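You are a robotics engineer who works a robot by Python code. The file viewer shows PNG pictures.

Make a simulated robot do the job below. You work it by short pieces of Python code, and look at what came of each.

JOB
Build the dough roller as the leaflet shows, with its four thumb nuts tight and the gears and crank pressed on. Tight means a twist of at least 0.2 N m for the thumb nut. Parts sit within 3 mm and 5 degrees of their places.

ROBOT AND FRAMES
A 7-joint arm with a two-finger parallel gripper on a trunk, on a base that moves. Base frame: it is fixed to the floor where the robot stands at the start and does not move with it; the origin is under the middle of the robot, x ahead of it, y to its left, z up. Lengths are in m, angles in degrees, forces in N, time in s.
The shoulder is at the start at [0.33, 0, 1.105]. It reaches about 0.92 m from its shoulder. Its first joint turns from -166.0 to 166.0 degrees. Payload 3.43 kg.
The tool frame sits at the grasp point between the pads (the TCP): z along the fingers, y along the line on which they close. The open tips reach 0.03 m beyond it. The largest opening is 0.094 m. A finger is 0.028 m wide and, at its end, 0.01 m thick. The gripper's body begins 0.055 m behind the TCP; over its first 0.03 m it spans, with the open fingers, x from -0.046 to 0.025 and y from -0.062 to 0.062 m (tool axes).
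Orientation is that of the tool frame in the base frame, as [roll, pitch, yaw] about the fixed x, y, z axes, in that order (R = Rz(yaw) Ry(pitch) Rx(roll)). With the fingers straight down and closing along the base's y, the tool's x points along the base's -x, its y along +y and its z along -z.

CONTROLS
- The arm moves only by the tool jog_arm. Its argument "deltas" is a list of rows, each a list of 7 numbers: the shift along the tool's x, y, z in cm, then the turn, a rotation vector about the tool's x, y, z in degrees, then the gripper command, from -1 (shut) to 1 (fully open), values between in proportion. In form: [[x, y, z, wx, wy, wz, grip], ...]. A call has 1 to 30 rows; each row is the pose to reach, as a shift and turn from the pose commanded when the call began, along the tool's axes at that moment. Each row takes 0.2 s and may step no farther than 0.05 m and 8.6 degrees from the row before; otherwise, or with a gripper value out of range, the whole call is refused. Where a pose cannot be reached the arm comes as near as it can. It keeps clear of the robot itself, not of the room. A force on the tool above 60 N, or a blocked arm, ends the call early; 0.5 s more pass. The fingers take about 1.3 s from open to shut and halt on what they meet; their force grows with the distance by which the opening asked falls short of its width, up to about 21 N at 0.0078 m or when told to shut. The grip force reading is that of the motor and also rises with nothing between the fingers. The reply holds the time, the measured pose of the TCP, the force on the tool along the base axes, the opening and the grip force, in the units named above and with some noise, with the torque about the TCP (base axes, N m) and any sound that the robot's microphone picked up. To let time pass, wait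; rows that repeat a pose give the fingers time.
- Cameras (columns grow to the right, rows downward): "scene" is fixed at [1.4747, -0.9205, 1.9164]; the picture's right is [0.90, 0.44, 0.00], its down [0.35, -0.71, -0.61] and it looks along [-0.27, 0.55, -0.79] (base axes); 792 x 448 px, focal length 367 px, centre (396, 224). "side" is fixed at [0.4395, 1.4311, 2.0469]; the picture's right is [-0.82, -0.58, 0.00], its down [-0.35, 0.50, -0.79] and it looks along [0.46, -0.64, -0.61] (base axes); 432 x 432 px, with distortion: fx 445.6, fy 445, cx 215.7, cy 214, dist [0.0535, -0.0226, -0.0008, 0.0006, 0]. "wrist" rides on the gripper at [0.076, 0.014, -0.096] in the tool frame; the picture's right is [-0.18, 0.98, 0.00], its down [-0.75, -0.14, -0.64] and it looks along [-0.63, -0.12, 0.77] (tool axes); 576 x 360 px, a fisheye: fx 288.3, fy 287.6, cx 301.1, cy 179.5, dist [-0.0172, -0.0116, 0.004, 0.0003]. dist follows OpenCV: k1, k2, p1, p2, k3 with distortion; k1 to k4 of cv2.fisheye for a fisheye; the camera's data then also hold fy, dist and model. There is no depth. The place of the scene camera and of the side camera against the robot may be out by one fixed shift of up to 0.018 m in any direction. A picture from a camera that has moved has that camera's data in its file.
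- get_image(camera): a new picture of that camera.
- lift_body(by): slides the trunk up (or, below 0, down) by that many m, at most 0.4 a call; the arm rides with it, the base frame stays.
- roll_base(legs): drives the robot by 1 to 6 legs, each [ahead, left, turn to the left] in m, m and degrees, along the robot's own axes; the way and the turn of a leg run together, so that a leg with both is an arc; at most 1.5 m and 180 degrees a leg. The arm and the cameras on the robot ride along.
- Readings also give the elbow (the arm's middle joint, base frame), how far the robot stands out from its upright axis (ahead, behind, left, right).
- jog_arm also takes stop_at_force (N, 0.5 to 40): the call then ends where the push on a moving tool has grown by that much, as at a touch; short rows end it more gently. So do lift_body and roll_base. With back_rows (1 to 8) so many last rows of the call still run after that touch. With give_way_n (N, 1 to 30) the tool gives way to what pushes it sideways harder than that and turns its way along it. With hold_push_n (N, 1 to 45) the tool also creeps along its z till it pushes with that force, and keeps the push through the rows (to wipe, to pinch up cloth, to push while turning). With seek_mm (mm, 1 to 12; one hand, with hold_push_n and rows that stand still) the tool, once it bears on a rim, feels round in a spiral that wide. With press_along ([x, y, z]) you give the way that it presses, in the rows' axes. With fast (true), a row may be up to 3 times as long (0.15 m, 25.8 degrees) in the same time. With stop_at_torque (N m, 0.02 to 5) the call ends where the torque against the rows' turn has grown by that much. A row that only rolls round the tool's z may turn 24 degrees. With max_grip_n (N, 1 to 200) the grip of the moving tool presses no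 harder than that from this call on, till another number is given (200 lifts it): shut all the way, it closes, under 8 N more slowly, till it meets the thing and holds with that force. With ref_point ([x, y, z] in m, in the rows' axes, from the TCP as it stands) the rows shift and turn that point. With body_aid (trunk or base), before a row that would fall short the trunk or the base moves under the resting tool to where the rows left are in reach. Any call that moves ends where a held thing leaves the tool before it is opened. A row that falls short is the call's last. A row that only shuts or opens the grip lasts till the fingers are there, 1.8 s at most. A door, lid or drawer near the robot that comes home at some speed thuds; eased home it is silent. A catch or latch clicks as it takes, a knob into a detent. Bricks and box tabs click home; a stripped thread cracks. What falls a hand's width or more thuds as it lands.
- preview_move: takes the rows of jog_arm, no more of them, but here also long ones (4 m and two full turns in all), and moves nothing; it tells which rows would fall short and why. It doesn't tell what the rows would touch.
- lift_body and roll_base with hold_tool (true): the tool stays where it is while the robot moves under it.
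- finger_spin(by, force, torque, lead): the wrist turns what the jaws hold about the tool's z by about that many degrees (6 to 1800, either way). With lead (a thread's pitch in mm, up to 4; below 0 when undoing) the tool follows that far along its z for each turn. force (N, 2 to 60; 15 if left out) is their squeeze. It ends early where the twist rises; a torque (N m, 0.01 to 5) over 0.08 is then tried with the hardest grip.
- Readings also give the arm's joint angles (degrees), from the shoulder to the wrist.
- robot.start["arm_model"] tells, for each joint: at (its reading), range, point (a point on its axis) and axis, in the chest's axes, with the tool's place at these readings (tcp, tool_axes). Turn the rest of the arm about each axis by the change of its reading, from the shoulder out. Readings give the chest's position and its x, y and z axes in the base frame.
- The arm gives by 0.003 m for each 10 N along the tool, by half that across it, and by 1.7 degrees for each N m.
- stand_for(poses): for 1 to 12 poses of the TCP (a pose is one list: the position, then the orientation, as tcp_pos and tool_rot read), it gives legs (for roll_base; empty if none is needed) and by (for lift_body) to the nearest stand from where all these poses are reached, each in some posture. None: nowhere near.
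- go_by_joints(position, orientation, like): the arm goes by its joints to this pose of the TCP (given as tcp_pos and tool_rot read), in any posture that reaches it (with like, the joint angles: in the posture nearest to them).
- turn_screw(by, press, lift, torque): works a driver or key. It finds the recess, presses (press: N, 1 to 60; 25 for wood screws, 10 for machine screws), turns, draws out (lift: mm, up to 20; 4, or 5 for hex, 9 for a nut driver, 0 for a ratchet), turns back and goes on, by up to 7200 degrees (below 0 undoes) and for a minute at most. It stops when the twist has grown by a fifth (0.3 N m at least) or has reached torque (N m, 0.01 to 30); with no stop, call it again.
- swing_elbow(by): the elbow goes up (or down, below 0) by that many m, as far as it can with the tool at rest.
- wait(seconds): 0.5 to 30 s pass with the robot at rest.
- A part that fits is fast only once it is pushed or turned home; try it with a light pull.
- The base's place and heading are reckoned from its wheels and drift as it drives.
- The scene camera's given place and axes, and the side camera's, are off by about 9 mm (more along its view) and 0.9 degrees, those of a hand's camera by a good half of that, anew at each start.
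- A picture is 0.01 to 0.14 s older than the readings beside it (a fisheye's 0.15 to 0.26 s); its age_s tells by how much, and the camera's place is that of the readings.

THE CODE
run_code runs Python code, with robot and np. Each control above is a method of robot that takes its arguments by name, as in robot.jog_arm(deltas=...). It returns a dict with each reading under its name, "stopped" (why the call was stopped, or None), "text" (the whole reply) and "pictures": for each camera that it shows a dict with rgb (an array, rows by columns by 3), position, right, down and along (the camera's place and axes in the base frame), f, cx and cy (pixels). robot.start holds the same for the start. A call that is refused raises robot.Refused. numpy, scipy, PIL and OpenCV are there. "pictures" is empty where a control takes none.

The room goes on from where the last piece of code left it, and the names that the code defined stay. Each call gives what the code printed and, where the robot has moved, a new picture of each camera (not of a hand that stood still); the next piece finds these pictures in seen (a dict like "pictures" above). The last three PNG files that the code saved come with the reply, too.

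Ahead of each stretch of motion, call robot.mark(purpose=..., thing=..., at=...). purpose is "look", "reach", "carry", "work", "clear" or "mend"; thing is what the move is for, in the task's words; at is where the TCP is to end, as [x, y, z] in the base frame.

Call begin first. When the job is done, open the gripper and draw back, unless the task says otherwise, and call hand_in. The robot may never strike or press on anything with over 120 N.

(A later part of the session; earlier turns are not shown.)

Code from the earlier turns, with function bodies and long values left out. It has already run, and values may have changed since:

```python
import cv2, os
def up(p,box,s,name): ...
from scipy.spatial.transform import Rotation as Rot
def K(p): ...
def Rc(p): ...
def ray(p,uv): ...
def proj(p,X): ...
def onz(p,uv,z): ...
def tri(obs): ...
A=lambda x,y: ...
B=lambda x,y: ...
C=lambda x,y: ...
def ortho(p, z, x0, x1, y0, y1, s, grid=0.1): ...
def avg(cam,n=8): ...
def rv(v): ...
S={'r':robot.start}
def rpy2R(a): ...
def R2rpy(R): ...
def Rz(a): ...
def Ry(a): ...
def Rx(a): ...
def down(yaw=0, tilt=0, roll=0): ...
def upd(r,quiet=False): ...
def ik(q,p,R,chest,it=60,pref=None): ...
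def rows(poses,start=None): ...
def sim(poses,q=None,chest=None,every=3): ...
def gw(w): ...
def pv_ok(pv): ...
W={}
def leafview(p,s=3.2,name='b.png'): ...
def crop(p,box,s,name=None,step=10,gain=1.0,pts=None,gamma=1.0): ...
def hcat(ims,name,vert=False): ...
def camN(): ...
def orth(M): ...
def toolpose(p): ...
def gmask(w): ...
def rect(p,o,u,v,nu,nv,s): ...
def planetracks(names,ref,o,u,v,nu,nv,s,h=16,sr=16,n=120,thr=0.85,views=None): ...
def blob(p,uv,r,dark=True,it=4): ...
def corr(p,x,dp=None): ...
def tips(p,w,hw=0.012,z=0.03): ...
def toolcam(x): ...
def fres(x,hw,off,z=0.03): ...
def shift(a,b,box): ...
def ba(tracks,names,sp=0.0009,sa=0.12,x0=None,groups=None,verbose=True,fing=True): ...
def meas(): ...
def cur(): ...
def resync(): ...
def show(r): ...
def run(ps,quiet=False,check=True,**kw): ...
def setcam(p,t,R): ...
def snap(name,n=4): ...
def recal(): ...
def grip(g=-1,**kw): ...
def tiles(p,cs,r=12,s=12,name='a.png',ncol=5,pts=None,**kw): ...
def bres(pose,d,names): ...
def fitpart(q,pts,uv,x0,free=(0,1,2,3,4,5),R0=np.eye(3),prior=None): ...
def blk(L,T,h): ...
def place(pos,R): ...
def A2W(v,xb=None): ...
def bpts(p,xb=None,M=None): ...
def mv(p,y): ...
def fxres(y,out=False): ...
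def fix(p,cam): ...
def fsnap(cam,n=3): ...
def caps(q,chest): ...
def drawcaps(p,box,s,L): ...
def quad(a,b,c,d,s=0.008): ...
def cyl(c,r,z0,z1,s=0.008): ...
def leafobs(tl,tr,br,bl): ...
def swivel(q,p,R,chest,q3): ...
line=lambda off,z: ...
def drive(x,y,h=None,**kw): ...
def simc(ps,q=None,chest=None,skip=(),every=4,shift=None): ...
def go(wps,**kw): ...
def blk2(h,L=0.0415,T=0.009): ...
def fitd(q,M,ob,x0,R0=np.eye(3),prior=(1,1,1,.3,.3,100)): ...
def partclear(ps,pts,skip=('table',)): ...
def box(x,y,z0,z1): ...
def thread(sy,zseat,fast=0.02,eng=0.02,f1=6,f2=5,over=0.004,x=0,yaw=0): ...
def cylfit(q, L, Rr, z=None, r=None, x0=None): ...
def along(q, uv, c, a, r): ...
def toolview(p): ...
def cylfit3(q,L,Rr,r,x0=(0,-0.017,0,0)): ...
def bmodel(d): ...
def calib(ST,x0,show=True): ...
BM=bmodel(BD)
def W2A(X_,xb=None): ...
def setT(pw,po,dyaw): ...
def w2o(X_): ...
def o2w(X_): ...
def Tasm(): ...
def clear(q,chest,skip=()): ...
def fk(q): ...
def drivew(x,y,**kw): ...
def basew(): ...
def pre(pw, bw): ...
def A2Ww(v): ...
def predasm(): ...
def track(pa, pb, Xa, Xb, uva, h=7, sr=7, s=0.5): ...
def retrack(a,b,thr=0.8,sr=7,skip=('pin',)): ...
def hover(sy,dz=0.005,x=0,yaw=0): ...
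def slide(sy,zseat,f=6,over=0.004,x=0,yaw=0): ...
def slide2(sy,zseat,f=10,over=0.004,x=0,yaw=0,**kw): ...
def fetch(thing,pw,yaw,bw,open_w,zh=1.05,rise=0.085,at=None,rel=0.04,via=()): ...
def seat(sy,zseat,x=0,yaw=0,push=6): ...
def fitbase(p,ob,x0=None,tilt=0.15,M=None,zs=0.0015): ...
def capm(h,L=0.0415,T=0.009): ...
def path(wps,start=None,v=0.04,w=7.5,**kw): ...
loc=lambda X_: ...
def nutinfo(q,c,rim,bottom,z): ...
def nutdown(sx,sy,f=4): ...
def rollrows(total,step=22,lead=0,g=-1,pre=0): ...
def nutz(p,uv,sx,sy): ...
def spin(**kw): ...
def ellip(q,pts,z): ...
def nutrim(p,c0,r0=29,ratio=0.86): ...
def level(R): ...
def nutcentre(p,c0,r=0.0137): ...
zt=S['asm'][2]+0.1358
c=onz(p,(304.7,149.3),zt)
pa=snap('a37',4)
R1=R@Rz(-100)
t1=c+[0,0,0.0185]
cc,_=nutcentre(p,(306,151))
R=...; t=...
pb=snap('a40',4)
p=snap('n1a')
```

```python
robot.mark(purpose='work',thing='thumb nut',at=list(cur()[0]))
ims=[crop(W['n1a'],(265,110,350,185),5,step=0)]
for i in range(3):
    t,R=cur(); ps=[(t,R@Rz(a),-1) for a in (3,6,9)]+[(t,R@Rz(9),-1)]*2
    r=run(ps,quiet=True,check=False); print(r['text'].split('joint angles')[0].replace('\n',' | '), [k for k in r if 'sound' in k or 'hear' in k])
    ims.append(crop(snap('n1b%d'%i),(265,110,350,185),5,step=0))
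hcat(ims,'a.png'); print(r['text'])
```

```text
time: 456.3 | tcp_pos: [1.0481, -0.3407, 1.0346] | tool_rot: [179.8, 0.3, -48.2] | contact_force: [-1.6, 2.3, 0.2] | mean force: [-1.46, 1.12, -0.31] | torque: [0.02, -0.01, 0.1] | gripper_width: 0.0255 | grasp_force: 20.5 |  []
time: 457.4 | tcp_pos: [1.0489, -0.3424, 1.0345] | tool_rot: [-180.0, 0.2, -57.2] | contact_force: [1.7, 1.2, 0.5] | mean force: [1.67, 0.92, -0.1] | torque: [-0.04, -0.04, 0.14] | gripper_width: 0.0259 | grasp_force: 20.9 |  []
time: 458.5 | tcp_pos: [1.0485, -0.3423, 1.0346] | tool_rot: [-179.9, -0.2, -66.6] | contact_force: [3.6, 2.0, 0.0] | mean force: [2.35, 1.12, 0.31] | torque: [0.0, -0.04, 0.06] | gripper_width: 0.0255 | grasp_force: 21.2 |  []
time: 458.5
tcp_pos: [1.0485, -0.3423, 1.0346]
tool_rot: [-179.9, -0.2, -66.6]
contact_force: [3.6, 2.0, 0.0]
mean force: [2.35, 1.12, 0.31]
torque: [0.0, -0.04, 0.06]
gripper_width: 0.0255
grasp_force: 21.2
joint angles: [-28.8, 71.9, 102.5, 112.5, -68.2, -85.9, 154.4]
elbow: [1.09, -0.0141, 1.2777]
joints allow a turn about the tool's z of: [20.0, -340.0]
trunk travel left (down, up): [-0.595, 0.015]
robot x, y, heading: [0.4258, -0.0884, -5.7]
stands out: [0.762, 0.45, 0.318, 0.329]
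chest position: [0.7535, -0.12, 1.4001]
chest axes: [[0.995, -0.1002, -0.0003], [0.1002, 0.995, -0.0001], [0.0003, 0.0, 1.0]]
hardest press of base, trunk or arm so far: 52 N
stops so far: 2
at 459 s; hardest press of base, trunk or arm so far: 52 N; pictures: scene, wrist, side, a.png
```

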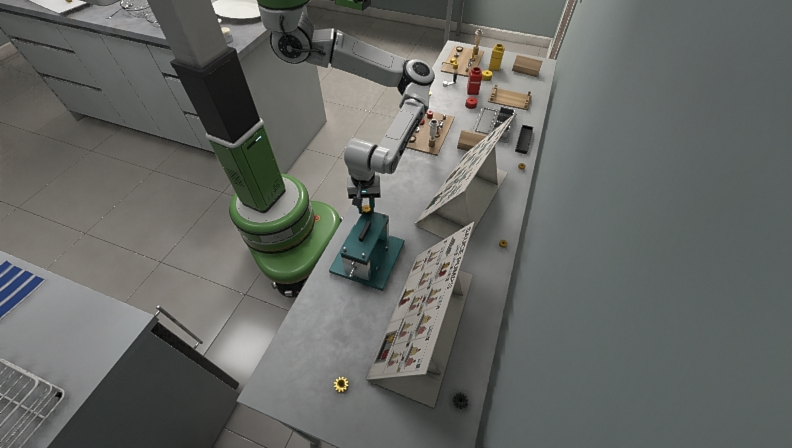

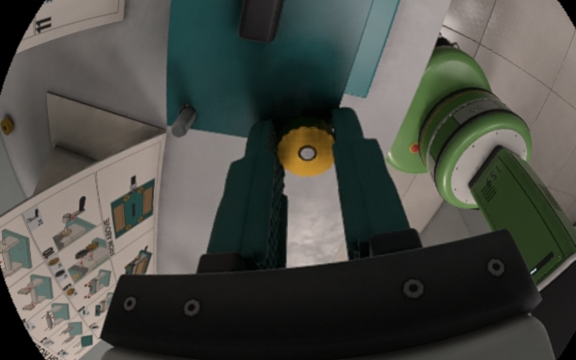

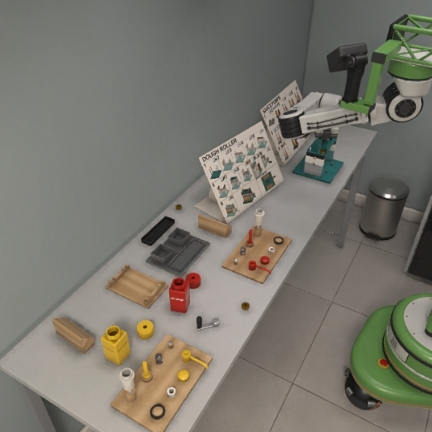

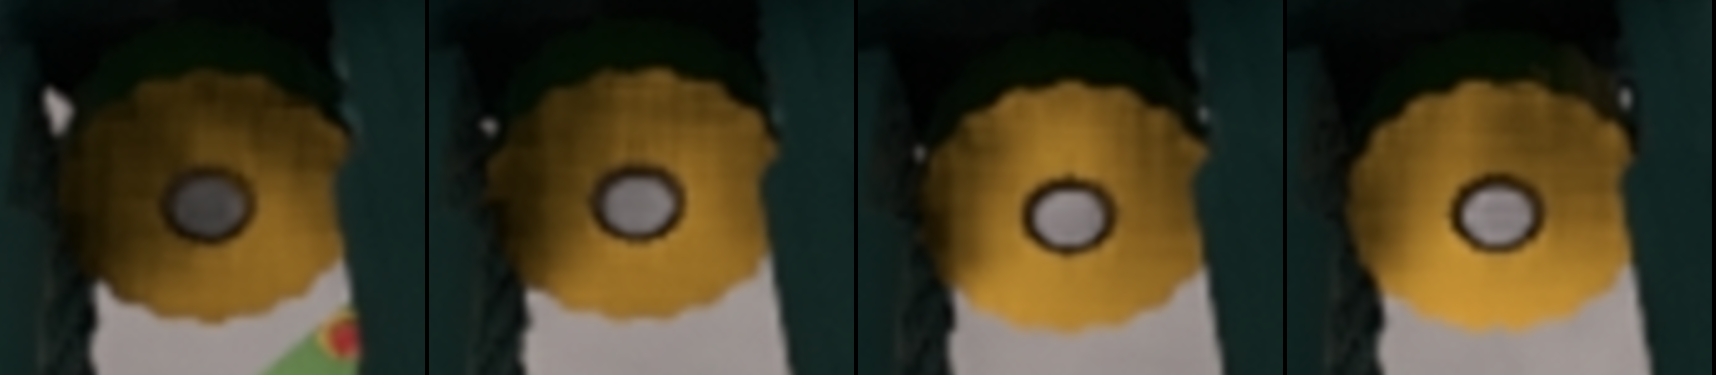

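```python
def knurl(p,c0,zt,arcs=((-50,50),(130,230))):
    # rim radius against world angle on plane z=zt
    c,_,=blob(p,c0,7,dark=False)[:2] if False else (np.array(c0),0)
    C=onz(p,[c],zt)[0]
    im=cv2.GaussianBlur(p['rgb'].astype(np.float32),(0,0),0.5); ye=im[...,0]-im[...,2]
    out=[]
    R=p['meas'][1]; yaw=np.degrees(np.arctan2(-R[1,0],-R[0,0]))
    for a0,a1 in arcs:
        A=np.arange(a0,a1,1.0)+yaw; rs=np.arange(0.011,0.016,0.00005)
        rr=[]
        for a in np.radians(A):
            X_=C+np.c_[rs*np.cos(a),rs*np.sin(a),0*rs]; uv=np.array([proj(p,x) for x in X_],np.float32)
            v=cv2.remap(ye,uv[None,:,0],uv[None,:,1],cv2.INTER_CUBIC)[0]
            v=(v-v[-10:].mean())/(v[:10].mean()-v[-10:].mean()); rr.append(rs[0]+np.clip(v,0,1).sum()*0.00005)
        rr=np.array(rr); rr-=np.polyval(np.polyfit(A,rr,3),A); out.append((A,rr))
    return out,yaw
for nm,c0 in zip(['n1a','n1b0','n1b1','n1b2'],[(306.8,151),(306.8,151),(307.5,153.3),(307.3,153)]):
    p=W[nm]; o,yaw=knurl(p,c0,p['meas'][0][2]-0.0195)
    res=[]
    for N in (16,18,20,22,24):
        z=[np.mean(rr*np.exp(1j*N*np.radians(A))) for A,rr in o]
        res.append((N,[(round(abs(x)*2e3,2),round(np.degrees(np.angle(x))/N,1)) for x in z]))
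    print(nm,round(yaw,1),res)
```

```text
code106:14: RuntimeWarning: invalid value encountered in divide
  v=(v-v[-10:].mean())/(v[:10].mean()-v[-10:].mean()); rr.append(rs[0]+np.clip(v,0,1).sum()*0.00005)
n1a 140.5 [(16, [(np.float64(nan), np.float64(nan)), (np.float64(nan), np.float64(nan))]), (18, [(np.float64(nan), np.float64(nan)), (np.float64(nan), np.float64(nan))]), (20, [(np.float64(nan), np.float64(nan)), (np.float64(nan), np.float64(nan))]), (22, [(np.float64(nan), np.float64(nan)), (np.float64(nan), np.float64(nan))]), (24, [(np.float64(nan), np.float64(nan)), (np.float64(nan), np.float64(nan))])]
n1b0 131.7 [(16, [(np.float64(nan), np.float64(nan)), (np.float64(nan), np.float64(nan))]), (18, [(np.float64(nan), np.float64(nan)), (np.float64(nan), np.float64(nan))]), (20, [(np.float64(nan), np.float64(nan)), (np.float64(nan), np.float64(nan))]), (22, [(np.float64(nan), np.float64(nan)), (np.float64(nan), np.float64(nan))]), (24, [(np.float64(nan), np.float64(nan)), (np.float64(nan), np.float64(nan))])]
n1b1 122.8 [(16, [(np.float64(nan), np.float64(nan)), (np.float64(nan), np.float64(nan))]), (18, [(np.float64(nan), np.float64(nan)), (np.float64(nan), np.float64(nan))]), (20, [(np.float64(nan), np.float64(nan)), (np.float64(nan), np.float64(nan))]), (22, [(np.float64(nan), np.float64(nan)), (np.float64(nan), np.float64(nan))]), (24, [(np.float64(nan), np.float64(nan)), (np.float64(nan), np.float64(nan))])]
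n1b2 113.4 [(16, [(np.float64(nan), np.float64(nan)), (np.float64(nan), np.float64(nan))]), (18, [(np.float64(nan), np.float64(nan)), (np.float64(nan), np.float64(nan))]), (20, [(np.float64(nan), np.float64(nan)), (np.float64(nan), np.float64(nan))]), (22, [(np.float64(nan), np.float64(nan)), (np.float64(nan), np.float64(nan))]), (24, [(np.float64(nan), np.float64(nan)), (np.float64(nan), np.float64(nan))])]
at 459 s; hardest press of base, trunk or arm so far: 52 N; pictures: none, as the robot has not moved
```

```python
def projn(p,X_): return np.array([proj(p,x) for x in X_],np.float32)
def polar(p,c0,zt,A=np.arange(0,360,0.5)):
    C=onz(p,[c0],zt)[0]; rs=np.arange(0.010,0.0165,0.00005)
    AA,RR=np.meshgrid(np.radians(A),rs); X_=np.c_[C[0]+(RR*np.cos(AA)).ravel(),C[1]+(RR*np.sin(AA)).ravel(),np.full(AA.size,zt)]
    try: uv=np.array(proj(p,X_),np.float32); assert uv.shape==(len(X_),2)
    except Exception as e: uv=projn(p,X_)
    return cv2.remap(p['rgb'],uv[:,0].reshape(AA.shape),uv[:,1].reshape(AA.shape),cv2.INTER_CUBIC)
ims=[]
for nm,c0 in zip(['n1a','n1b0','n1b1','n1b2'],[(306.8,151),(306.8,151),(307.5,153.3),(307.3,153)]):
    p=W[nm]; im=polar(p,c0,p['meas'][0][2]-0.0195); im=np.clip((im/255.)**0.6*255,0,255).astype(np.uint8); im=cv2.resize(im,None,fx=2,fy=1.2); ims.append(im)
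hcat(ims,'a.png',vert=True)
```

```text
Traceback (most recent call last):
  File "code107", line 10, in <module>
    p=W[nm]; im=polar(p,c0,p['meas'][0][2]-0.0195); im=np.clip((im/255.)**0.6*255,0,255).astype(np.uint8); im=cv2.resize(im,None,fx=2,fy=1.2); ims.append(im)
                ~~~~~^^^^^^^^^^^^^^^^^^^^^^^^^^^^^
  File "code107", line 4, in polar
    AA,RR=np.meshgrid(np.radians(A),rs); X_=np.c_[C[0]+(RR*np.cos(AA)).ravel(),C[1]+(RR*np.sin(AA)).ravel(),np.full(AA.size,zt)]
                                                  ~^^^
IndexError: invalid index to scalar variable.
at 459 s; hardest press of base, trunk or arm so far: 52 N; pictures: none, as the robot has not moved
```

```python
def polar(p,c0,zt,A=np.arange(0,360,0.5)):
    C=np.reshape(onz(p,[c0],zt),3); rs=np.arange(0.010,0.0165,0.00005)
    AA,RR=np.meshgrid(np.radians(A),rs); X_=np.c_[C[0]+(RR*np.cos(AA)).ravel(),C[1]+(RR*np.sin(AA)).ravel(),np.full(AA.size,zt)]
    uv=np.array(proj(p,X_),np.float32)
    return cv2.remap(p['rgb'],uv[:,0].reshape(AA.shape),uv[:,1].reshape(AA.shape),cv2.INTER_CUBIC)
ims=[]
for nm,c0 in zip(['n1a','n1b0','n1b1','n1b2'],[(306.8,151),(306.8,151),(307.5,153.3),(307.3,153)]):
    p=W[nm]; im=polar(p,c0,p['meas'][0][2]-0.0195); im=np.clip((im/255.)**0.6*255,0,255).astype(np.uint8); im=cv2.resize(im,None,fx=2,fy=1.2); ims.append(im)
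hcat(ims,'a.png',vert=True)
```

```text
at 459 s; hardest press of base, trunk or arm so far: 52 N; pictures: a.png
```

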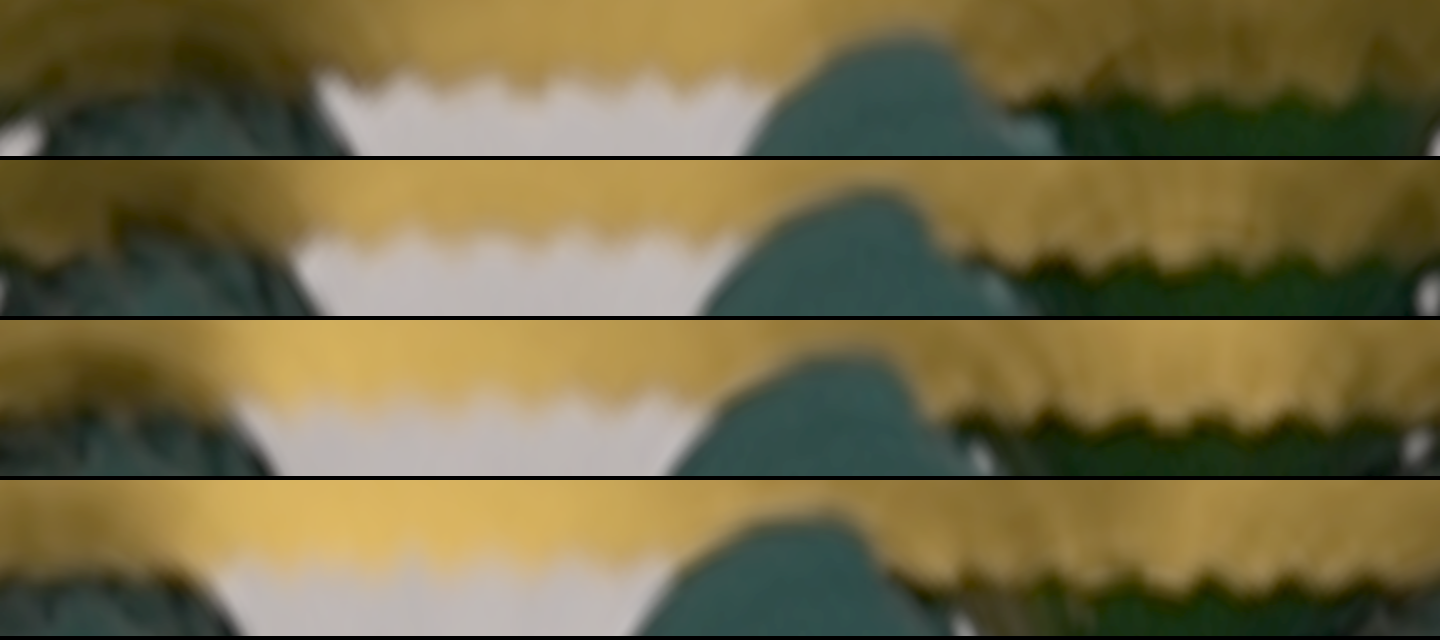

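```python
print(basew())
t,R=cur()
for yaw,bw in ((90,(0.42,0.1)),(60,(0.42,0.1)),(30,(0.42,0.1))):
    ps=path([(t+[0,0,0.05],None,None),(pre([0.934,0.575,1.03],bw),down(yaw+S['T'][2]),gw(0.05))],v=0.045,w=8,blend=0.02)
    print('yaw',yaw,len(ps)); q=simc(ps,every=6)
    print(robot.preview_move(deltas=rows(ps[:30]))['text'][:300])
print(list(W.keys())[-30:])
print(list(BM.keys()))
```

```text
[ 0.4283 -0.0924  0.    ]
yaw 90 18
0 [ 1.049 -0.342  1.06 ] [-28.  75. 101. 114. -72. -86. 153.] e0.000 [ 1.1  -0.02  1.3 ] (0.083, 'upper', 'bracket')
6 [ 1.025 -0.105  1.066] [-64.  98. 120. 131. -75. -62. 172.] e0.000 [0.97 0.18 1.43] (-0.047, 'upper', 'bracket')
9 [1.012 0.027 1.055] [-65. 120. 147. 125. -87. -26. 172.] e0.018 [0.95 0.16 1.56] (-0.051, 'upper', 'bracket')
12 [0.999 0.158 1.045] [-98. 104. 130. 112. -90. -48. 172.] e0.000 [0.77 0.25 1.47] (-0.005, 'upper', 'bracket')
17 [0.981 0.337 1.03 ] [-111.   86.  113.   81.  -91.  -67.  172.] e0.000 [0.69 0.25 1.36] (0.043, 'upper', 'bracket')
worst (-0.051, 'upper', 'bracket')
would fall short: row 6, 7, 8, 9, 10, 11, 12, 13, 14, 15, 16, 17, 18 (row 6: the arm would meet the robot's body; short by 0.027 m and 1.0 degrees; another posture of the arm reaches the last pose; with body_aid the robot looks for a place from which the rows are in reach)
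yaw 60 18
0 [ 1.049 -0.342  1.06 ] [-28.  75. 101. 114. -72. -86. 153.] e0.000 [ 1.1  -0.02  1.3 ] (0.083, 'upper', 'bracket')
6 [ 1.025 -0.105  1.066] [-59. 105. 126. 131. -77. -53. 172.] e0.000 [0.99 0.15 1.47] (-0.051, 'upper', 'bracket')
8 [ 1.017 -0.017  1.059] [-52. 123. 147. 128. -86. -21. 172.] e0.055 [1.   0.1  1.57] (-0.051, 'upper', 'bracket')
10 [1.008 0.07  1.052] [-80. 113. 139. 121. -88. -39. 172.] e0.004 [0.87 0.21 1.52] (-0.024, 'upper', 'bracket')
12 [0.999 0.158 1.045] [-98. 104. 130. 112. -91. -48. 172.] e0.000 [0.77 0.25 1.47] (-0.004, 'upper', 'bracket')
15 [0.986 0.289 1.034] [-105.   85.  110.   80.  -92.  -79.  172.] e0.012 [0.73 0.25 1.35] (0.032, 'upper', 'bracket')
16 [0.983 0.322 1.031] [-107.  108.  135.  100.  -81.  -45.  172.] e0.071 [0.71 0.24 1.49] (0.024, 'upper', 'bracket')
17 [0.981 0.337 1.03 ] [-122.   97.  127.   88. -101.  -30.  161.] e0.078 [0.62 0.23 1.42] (0.062, 'upper', 'bracket')
worst (-0.051, 'upper', 'bracket')
would fall short: row 6, 7, 8, 9, 10, 11, 12, 13, 14, 15, 16, 17, 18 (row 6: the arm would meet the robot's body; short by 0.043 m and 4.0 degrees; another posture of the arm reaches the last pose; with body_aid the robot looks for a place from which the rows are in reach)
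yaw 30 18
0 [ 1.049 -0.342  1.06 ] [-28.  75. 101. 114. -72. -86. 153.] e0.000 [ 1.1  -0.02  1.3 ] (0.083, 'upper', 'bracket')
6 [ 1.025 -0.105  1.066] [-53. 111. 133. 131. -78. -44. 172.] e0.000 [1.01 0.12 1.51] (-0.033, 'upper', 'bracket')
7 [ 1.021 -0.061  1.062] [-45. 122. 147. 130. -80. -25. 172.] e0.026 [1.02 0.07 1.57] (-0.052, 'upper', 'bracket')
8 [ 1.017 -0.017  1.059] [ -65.  101.  124.  124. -106.  -29.  172.] e0.194 [0.97 0.18 1.45] (-0.052, 'upper', 'bracket')
9 [1.012 0.027 1.055] [-89.  88. 113. 112. -91. -74. 172.] e0.037 [0.83 0.24 1.37] (-0.008, 'upper', 'bracket')
10 [1.008 0.07  1.052] [-83. 114. 137. 126. -75. -41. 172.] e0.021 [0.86 0.22 1.53] (-0.022, 'upper', 'bracket')
11 [1.003 0.114 1.048] [ -87.  111.  136.  113. -108.  -19.  172.] e0.117 [0.84 0.23 1.51] (-0.026, 'upper', 'bracket')
12 [0.999 0.158 1.045] [-132.   88.  113.   97. -109.  -41.  161.] e0.178 [0.56 0.2  1.37] (0.088, 'upper', 'bracket')
13 [0.995 0.202 1.041] [-99. 117. 147. 120. -86.   4. 138.] e0.066 [0.75 0.22 1.54] (0.013, 'upper', 'bracket')
14 [0.99  0.245 1.037] [-67. 123. 147.  84. -40.  50. 138.] e0.341 [0.93 0.16 1.57] (-0.051, 'upper', 'bracket')
15 [0.986 0.289 1.034] [-70. 124. 147. 108.   6.  43. 172.] e0.211 [0.91 0.16 1.58] (-0.052, 'upper', 'bracket')
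16 [0.983 0.322 1.031] [-76. 121. 147. 110.  48.  19. 169.] e0.162 [0.88 0.19 1.56] (-0.028, 'upper', 'bracket')
17 [0.981 0.337 1.03 ] [-86. 115. 147. 106.  66.  27. 160.] e0.059 [0.83 0.22 1.53] (-0.017, 'upper', 'bracket')
worst (-0.052, 'upper', 'bracket')
would fall short: row 6, 7, 8, 9, 10, 11, 12, 13, 14, 15, 16, 17, 18 (row 6: the arm would meet the robot's body; short by 0.037 m and 5.0 degrees; another posture of the arm reaches the last pose; with body_aid the robot looks for a place from which the rows are in reach)
['a19', 'a20', 'c1h', 'a21', 'a22', 'c2h', 'a23', 'a24', 'a25', 'plh', 'a26', 'a27', 'a28', 'a29', 'n1h', 'a30', 'a31', 'a32', 'a33', 'a34', 'a35', 'a36', 'a37', 'a38', 'a39', 'a40', 'n1a', 'n1b0', 'n1b1', 'n1b2']
['tipnl', 'footnl', 'pinnl', 'cornl', 'ptopnl', 'h1nl', 'tipnr', 'footnr', 'pinnr', 'cornr', 'ptopnr', 'h1nr', 'tipfl', 'footfl', 'pinfl', 'corfl', 'ptopfl', 'h1fl', 'tipfr', 'footfr', 'pinfr', 'corfr', 'ptopfr', 'h1fr', 'b1nl', 'h2nl', 'h2fl', 'h2nr', 'h2fr', 'o3nl', 'i3nl', 'o3fl', 'i3fl', 'o2nl', 'i2nl', 'o2fl', 'i2fl', 'o1nl', 'i1nl', 'o1fl', 'i1fl', 'o0nl', 'i0nl', 'o0fl', 'i0fl', 'h3nl', 'h3fl', 'o3nr', 'i3nr', 'o3fr', 'i3fr', 'o2nr', 'i2nr', 'o2fr', 'i2fr', 'o1nr', 'i1nr', 'o1fr', 'i1fr', 'o0nr', 'i0nr', 'o0fr', 'i0fr', 'h3nr', 'h3fr']
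at 459 s; hardest press of base, trunk or arm so far: 52 N; pictures: scene, wrist, side
```

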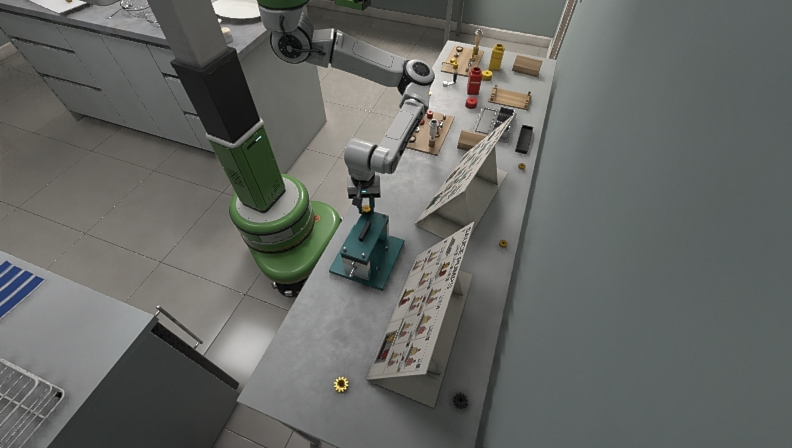

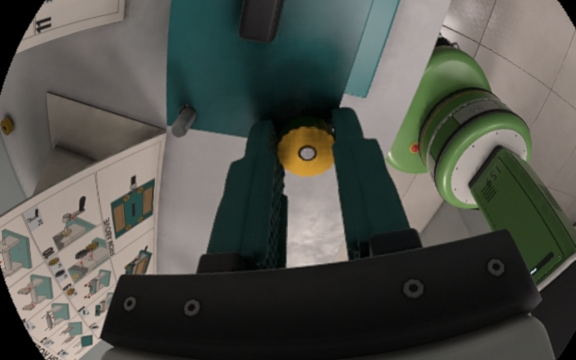

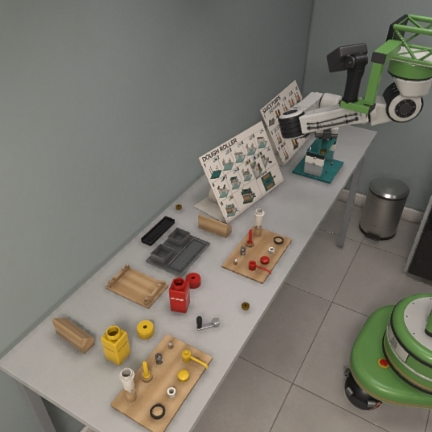

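```python
def yawof(R): return np.degrees(np.arctan2(-R[1,0],-R[0,0]))
def swing(t0,t1,y0,y1,g,n=3):
    return [(t0+(t1-t0)*f,down(y0+(y1-y0)*f),g) for f in np.linspace(0,1,n+1)[1:]]
t,R=cur(); y0=yawof(R)
for y1,bw in ((290,(0.42,0.1)),(330,(0.42,0.1)),(300,(0.42,0.25))):
    ta=t+[0,0,0.045]
    ps=path([(ta,down(y0+10),None)]+swing(ta,pre([0.934,0.575,1.03],bw),y0+10,y1+S['T'][2],gw(0.05)),v=0.045,w=8.3,blend=0.02)
    print('yaw',y1,bw,len(ps)); q=simc(ps,every=6)
    print(robot.preview_move(deltas=rows(ps[:30]))['text'][:300])
```

```text
yaw 290 (0.42, 0.1) 22
0 [ 1.049 -0.342  1.056] [-29.  74. 101. 114. -71. -87. 149.] e0.000 [ 1.09 -0.02  1.29] (0.084, 'upper', 'bracket')
6 [ 1.03  -0.155  1.066] [-63.  80. 108. 130. -70. -83. 117.] e0.000 [0.98 0.17 1.32] (0.017, 'upper', 'bracket')
12 [1.009 0.054 1.051] [-100.   84.  112.  124.  -73.  -75.  110.] e0.000 [0.76 0.25 1.35] (0.021, 'upper', 'bracket')
18 [0.989 0.264 1.035] [-114.   82.  107.   96.  -80.  -74.  102.] e0.000 [0.67 0.24 1.34] (0.053, 'upper', 'bracket')
21 [0.981 0.337 1.03 ] [-113.   80.  104.   82.  -82.  -75.   99.] e0.000 [0.68 0.24 1.33] (0.054, 'upper', 'bracket')
worst (0.004, 'upper', 'bracket')
every row is in reach
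yaw 330 (0.42, 0.1) 27
0 [ 1.049 -0.342  1.056] [-29.  74. 101. 114. -71. -87. 149.] e0.000 [ 1.09 -0.02  1.29] (0.084, 'upper', 'bracket')
6 [ 1.034 -0.193  1.069] [-56.  78. 106. 129. -71. -85. 112.] e0.000 [1.01 0.13 1.31] (0.025, 'upper', 'bracket')
12 [ 1.018 -0.027  1.057] [-89.  82. 111. 130. -70. -80.  93.] e0.000 [0.83 0.24 1.33] (0.009, 'upper', 'bracket')
18 [1.001 0.14  1.045] [-110.   82.  109.  115.  -74.  -77.   80.] e0.000 [0.7  0.24 1.33] (0.046, 'upper', 'bracket')
24 [0.984 0.307 1.032] [-114.   78.  103.   88.  -78.  -77.   62.] e0.000 [0.67 0.23 1.32] (0.058, 'upper', 'bracket')
26 [0.981 0.337 1.03 ] [-114.   77.  101.   82.  -79.  -78.   59.] e0.000 [0.68 0.23 1.31] (0.058, 'upper', 'bracket')
worst (0.008, 'upper', 'bracket')
would fall short: row 23 (row 23: joint 7 at its end (1 is at the shoulder); short by 0.02 m and 250.0 degrees; another posture of the arm reaches the last pose; with body_aid the robot looks for a place from which the rows are in reach)
yaw 300 (0.42, 0.25) 24
0 [ 1.049 -0.342  1.055] [-29.  74. 101. 114. -71. -87. 149.] e0.000 [ 1.09 -0.02  1.29] (0.084, 'upper', 'bracket')
6 [ 1.029 -0.211  1.068] [-53.  78. 106. 129. -70. -86. 110.] e0.000 [1.03 0.12 1.31] (0.03, 'upper', 'bracket')
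12 [ 1.006 -0.062  1.054] [-84.  80. 112. 133. -68. -81.  88.] e0.000 [0.86 0.23 1.32] (0.011, 'upper', 'bracket')
18 [0.983 0.087 1.04 ] [-109.   82.  112.  123.  -70.  -77.   74.] e0.000 [0.71 0.24 1.33] (0.044, 'upper', 'bracket')
23 [0.967 0.188 1.03 ] [-117.   80.  109.  111.  -74.  -76.   63.] e0.000 [0.65 0.23 1.32] (0.063, 'upper', 'bracket')
worst (0.011, 'upper', 'bracket')
would fall short: row 24 (row 24: joint 7 at its end (1 is at the shoulder); short by 0.006 m and 243.0 degrees; another posture of the arm reaches the last pose; with body_aid the robot looks for a place from which the rows are in reach)
at 459 s; hardest press of base, trunk or arm so far: 52 N; pictures: scene, wrist, side
```

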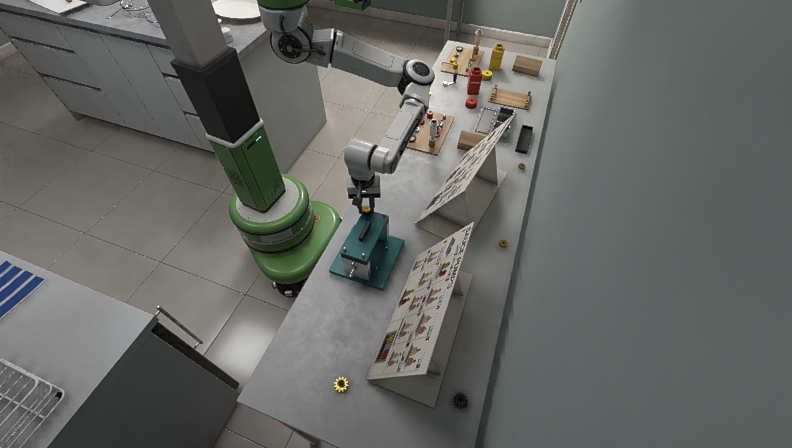

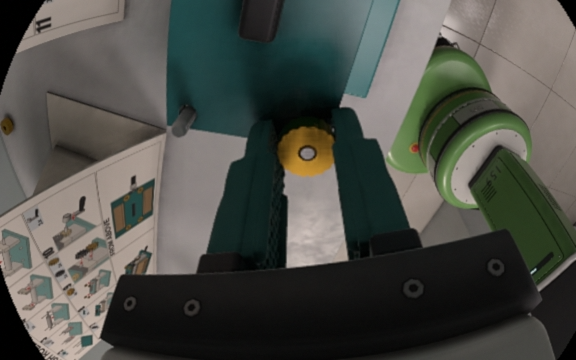

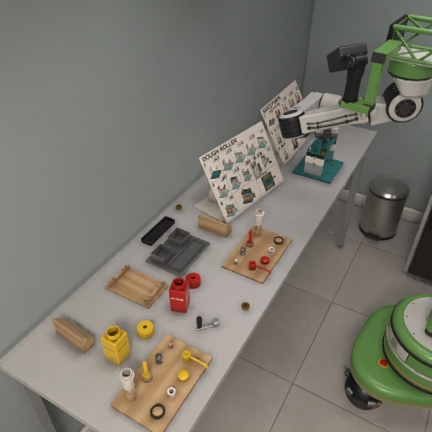

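```python
def rows(poses,start=None):
    p0,R0=start[:2] if start else cur(); out=[]; prev=np.zeros(3)
    for p,R,g in poses:
        v=Rot.from_matrix(R0.T@R).as_rotvec(); n=np.linalg.norm(v)
        if n>1e-6:
            v2=v/n*(n-2*np.pi)
            if np.linalg.norm(v2-prev)<np.linalg.norm(v-prev): v=v2
        prev=v; out.append(list(np.r_[R0.T@(p-p0)*100,np.degrees(v),np.clip(g,-1,1)].astype(float)))
    return out
t,R=cur(); y0=yawof(R); bw=(0.42,0.1)
for via,ym,y1 in (([1.09,-0.08,1.04],220,300),([1.09,-0.08,1.04],250,330),([1.06,-0.1,1.02],240,330)):
    ta=t+[0,0,0.035]
    ps=path([(ta,down(y0+10),None),(np.array(via),down(ym),gw(0.05)),(pre([0.934,0.575,1.02],bw),down(y1+S['T'][2]),gw(0.05))],v=0.045,w=8.3,blend=0.02)
    print('via',via,y1,len(ps)); q=simc(ps,every=6)
    print(robot.preview_move(deltas=rows(ps[:30]))['text'][:300])
```

```text
via [1.09, -0.08, 1.04] 300 24
0 [ 1.049 -0.342  1.051] [-29.  74. 101. 113. -70. -86. 149.] e0.000 [ 1.09 -0.02  1.29] (0.085, 'upper', 'bracket')
6 [ 1.068 -0.223  1.057] [-50.  76. 105. 121. -71. -85. 113.] e0.000 [1.04 0.1  1.3 ] (0.036, 'upper', 'bracket')
12 [ 1.088 -0.089  1.041] [-72.  76. 107. 119. -70. -82.  88.] e0.000 [0.93 0.19 1.3 ] (0.023, 'upper', 'bracket')
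18 [1.027 0.161 1.028] [-107.   80.  108.  107.  -74.  -76.   87.] e0.000 [0.72 0.24 1.32] (0.042, 'upper', 'bracket')
23 [0.981 0.337 1.02 ] [-113.   78.  103.   81.  -80.  -75.   89.] e0.000 [0.68 0.24 1.31] (0.056, 'upper', 'bracket')
worst (0.018, 'upper', 'bracket')
every row is in reach
via [1.09, -0.08, 1.04] 330 29
0 [ 1.049 -0.342  1.05 ] [-29.  74. 101. 113. -70. -86. 150.] e0.000 [ 1.09 -0.02  1.29] (0.085, 'upper', 'bracket')
6 [ 1.062 -0.259  1.061] [-43.  76. 103. 120. -71. -86. 112.] e0.000 [1.06 0.07 1.3 ] (0.048, 'upper', 'bracket')
12 [ 1.077 -0.164  1.05 ] [-61.  76. 106. 121. -70. -85.  82.] e0.000 [0.99 0.15 1.3 ] (0.031, 'upper', 'bracket')
18 [ 1.082 -0.051  1.039] [-79.  75. 106. 119. -69. -83.  57.] e0.000 [0.89 0.21 1.3 ] (0.025, 'upper', 'bracket')
24 [1.016 0.205 1.026] [-110.   78.  106.  102.  -75.  -77.   58.] e0.000 [0.7  0.24 1.32] (0.051, 'upper', 'bracket')
28 [0.981 0.337 1.02 ] [-113.   77.  102.   81.  -79.  -77.   59.] e0.000 [0.68 0.23 1.31] (0.058, 'upper', 'bracket')
worst (0.023, 'upper', 'bracket')
every row is in reach
via [1.06, -0.1, 1.02] 330 31
0 [ 1.049 -0.342  1.049] [-29.  74. 102. 113. -70. -86. 150.] e0.000 [ 1.09 -0.02  1.29] (0.085, 'body', 'rods')
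6 [ 1.052 -0.266  1.054] [-42.  76. 104. 120. -70. -85. 113.] e0.000 [1.06 0.06 1.3 ] (0.052, 'upper', 'bracket')
12 [ 1.056 -0.177  1.036] [-59.  74. 108. 123. -67. -84.  84.] e0.000 [0.99 0.14 1.29] (0.037, 'upper', 'bracket')
18 [ 1.055 -0.071  1.02 ] [-79.  74. 111. 123. -65. -82.  61.] e0.000 [0.89 0.21 1.28] (0.03, 'upper', 'bracket')
24 [1.015 0.15  1.02 ] [-108.   79.  109.  110.  -72.  -76.   60.] e0.000 [0.71 0.24 1.31] (0.047, 'upper', 'bracket')
30 [0.981 0.337 1.02 ] [-113.   77.  102.   81.  -79.  -76.   59.] e0.000 [0.68 0.23 1.31] (0.058, 'upper', 'bracket')
worst (0.027, 'upper', 'bracket')
every row is in reach
at 459 s; hardest press of base, trunk or arm so far: 52 N; pictures: scene, wrist, side
```

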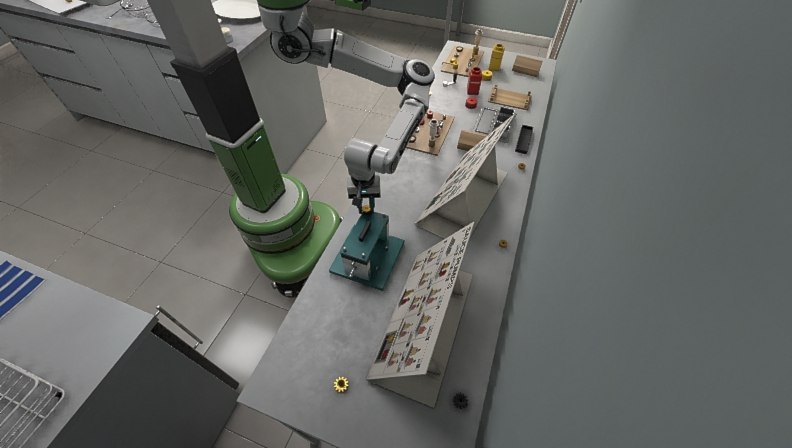

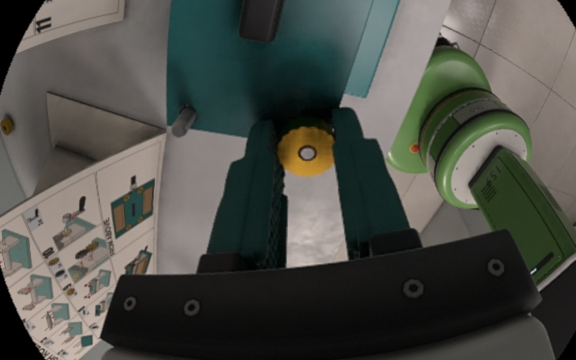

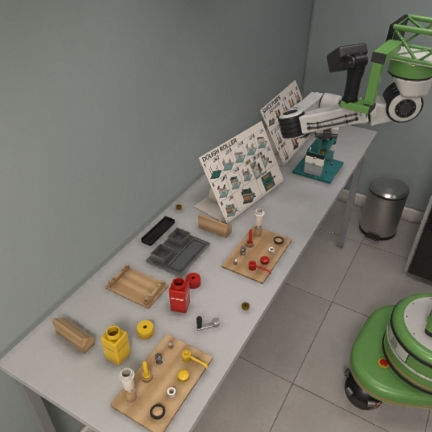

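```python
t,R=cur(); y0=yawof(R); bw=(0.42,0.1); pw=[0.934,0.575,0.8965]
robot.mark(purpose='clear',thing='thumb nut',at=list(t+[0,0,0.035]))
grip(gw(0.04),quiet=True)
robot.mark(purpose='reach',thing='thumb nut',at=list(w2o(pw)))
ta=t+[0,0,0.04]
ps=path([(ta,down(y0+10),None),(np.array([1.09,-0.08,1.045]),down(250),gw(0.05)),(pre([0.934,0.575,1.01],bw),down(330+S['T'][2]),gw(0.05))],v=0.045,w=8.3,blend=0.02)
print(len(ps)); r=run(ps)
if r['stopped']: raise RuntimeError(r['stopped'])
drivew(*bw); upd(robot.wait(seconds=0.5),True)
p=snap('a41'); crop(p,(0,0,576,360),2,'a.png',step=50,pts=[proj(p,w2o([0.934,0.575,0.875]))])
```

```text
29
t=465.7 tcp [0.981  0.337  1.0094] rot [-179.7, 0.0, 144.9] F [-0.4, -1.2, -0.1] T [-0.03, -0.03, -0.04] w 0.0498 gf 0.0 | stop: None
   >> hardest press of base, trunk or arm so far: 52 N
   >> stops so far: 2
   meas-cmd mm [-0.4 -0.5 -0.7] deg [-0.19  0.25  0.18]
t=467.8 tcp [0.9915 0.5285 1.0085] rot [-179.7, 0.0, 144.8] F [0.2, 0.0, 0.1] T [-0.03, 0.0, -0.01] w 0.0498 gf 0.0 | stop: None
   >> hardest press of base, trunk or arm so far: 52 N
   >> stops so far: 2
at 468 s; hardest press of base, trunk or arm so far: 52 N; pictures: scene, wrist, side, a.png
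```

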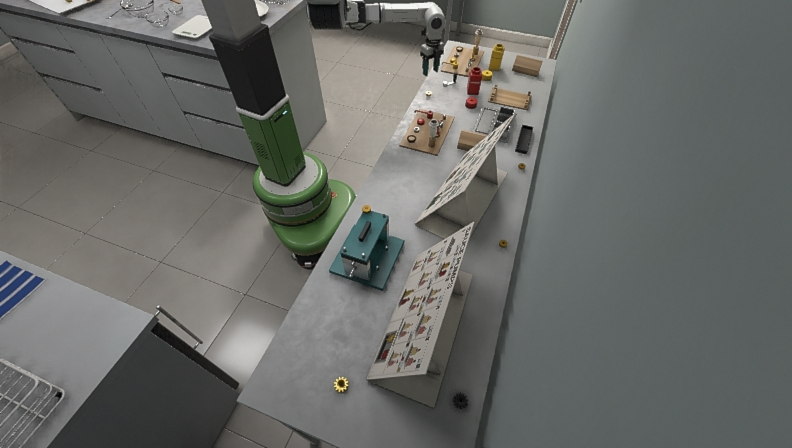

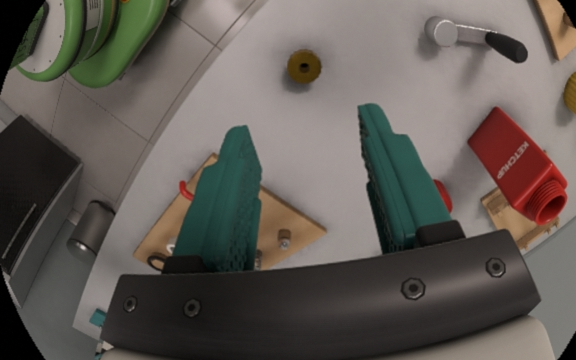

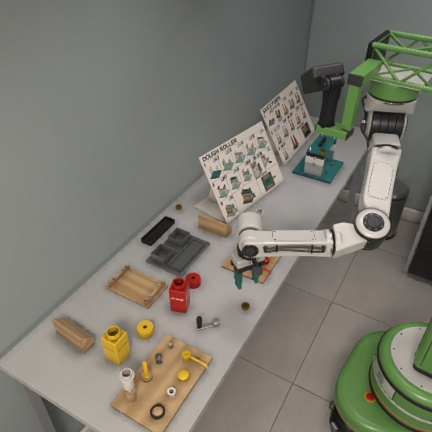

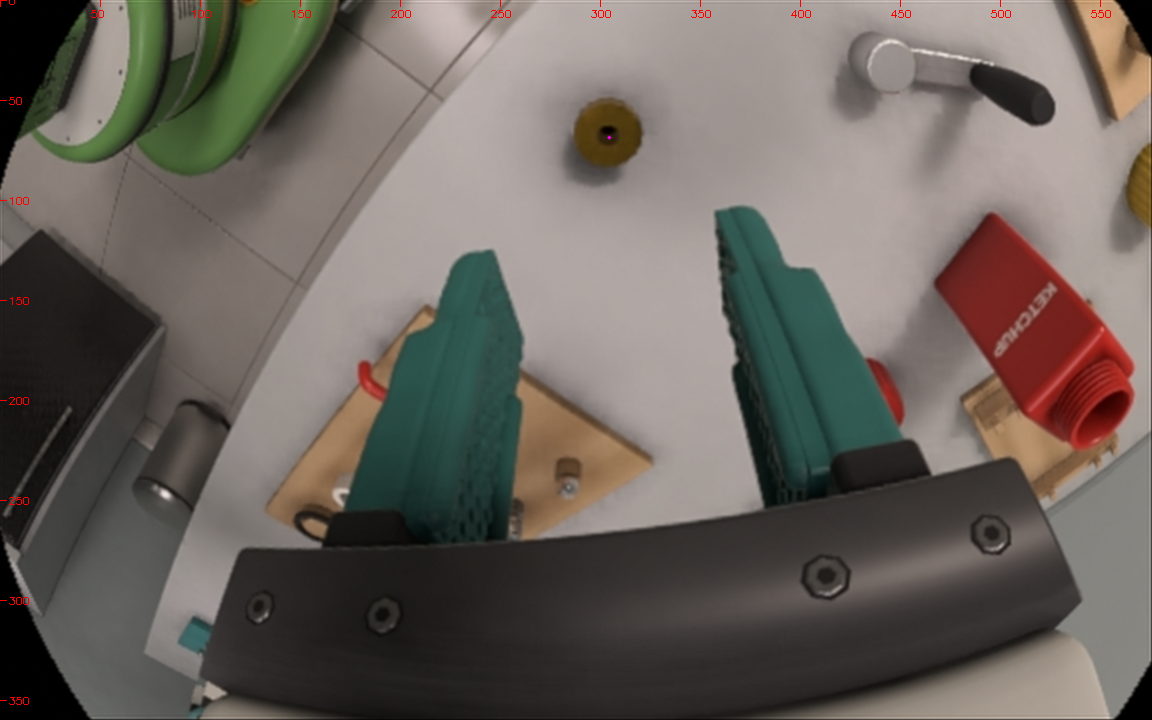

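```python
p=W['a41']
pts=nutrim(p,(303.7,66.2),r0=17,ratio=1.0)
for z in (0.872,0.875,0.878): print(ellip(p,pts,z))
hcat([crop(p,(278,40,330,100),10,pts=pts,gamma=0.7),crop(p,(415,5,535,70),9,gamma=0.8)],'a.png')
print(onz(p,[(304.2,66.8)],0.875), cur()[0])
```

```text
(array([0.9896, 0.5299, 0.872 ]), np.float64(0.01438842103973514))
(array([0.989 , 0.5306, 0.875 ]), np.float64(0.014196631151784551))
(array([0.9883, 0.5313, 0.878 ]), np.float64(0.01400484126383394))
[0.9895 0.5307 0.875 ] [0.9915 0.5281 1.0089]
at 468 s; hardest press of base, trunk or arm so far: 52 N; pictures: a.png
```

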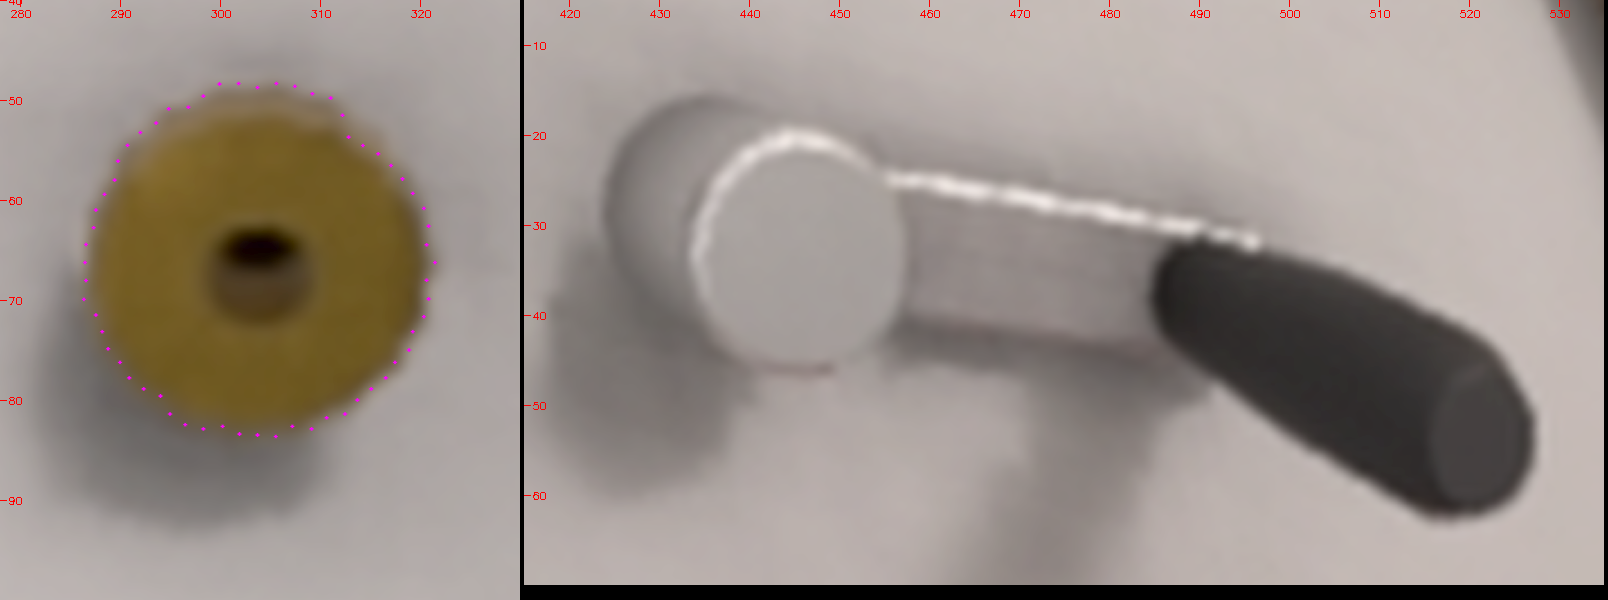

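```python
c=np.r_[onz(W['a41'],[(303.8,67.4)],0.875)[:2],0.8965]; print(c)
R=cur()[1]
robot.mark(purpose='reach',thing='thumb nut',at=list(c))
go([(c+[0,0,0.03],R,gw(0.042)),(c,R,gw(0.04))],v=0.03,blend=0.01)
grip(-1)
p=snap('n2h'); crop(p,(240,90,380,210),7,'a.png',gamma=0.7)
```

```text
[0.9896 0.5301 0.8965]
t=470.5 tcp [0.9891 0.5301 0.8962] rot [-179.6, 0.0, 144.7] F [-1.1, 0.3, -0.2] T [-0.01, 0.0, 0.01] w 0.0409 gf 0.1 | stop: None
   >> hardest press of base, trunk or arm so far: 52 N
   >> stops so far: 2
   meas-cmd mm [ 0.1 -0.4  0.1] deg [-0.13  0.11 -0.03]
t=471.5 tcp [0.9893 0.5302 0.8959] rot [-179.6, 0.0, 144.7] F [0.0, 0.1, -0.4] T [-0.01, -0.02, 0.03] w 0.0258 gf 20.7 | stop: None
   >> mean force: [0.08, 0.14, 0.02]
   >> hardest press of base, trunk or arm so far: 52 N
   >> stops so far: 2
   meas-cmd mm [ 0.3 -0.3 -0.2] deg [-0.14  0.11 -0.03]
at 472 s; hardest press of base, trunk or arm so far: 52 N; pictures: scene, wrist, side, a.png
```

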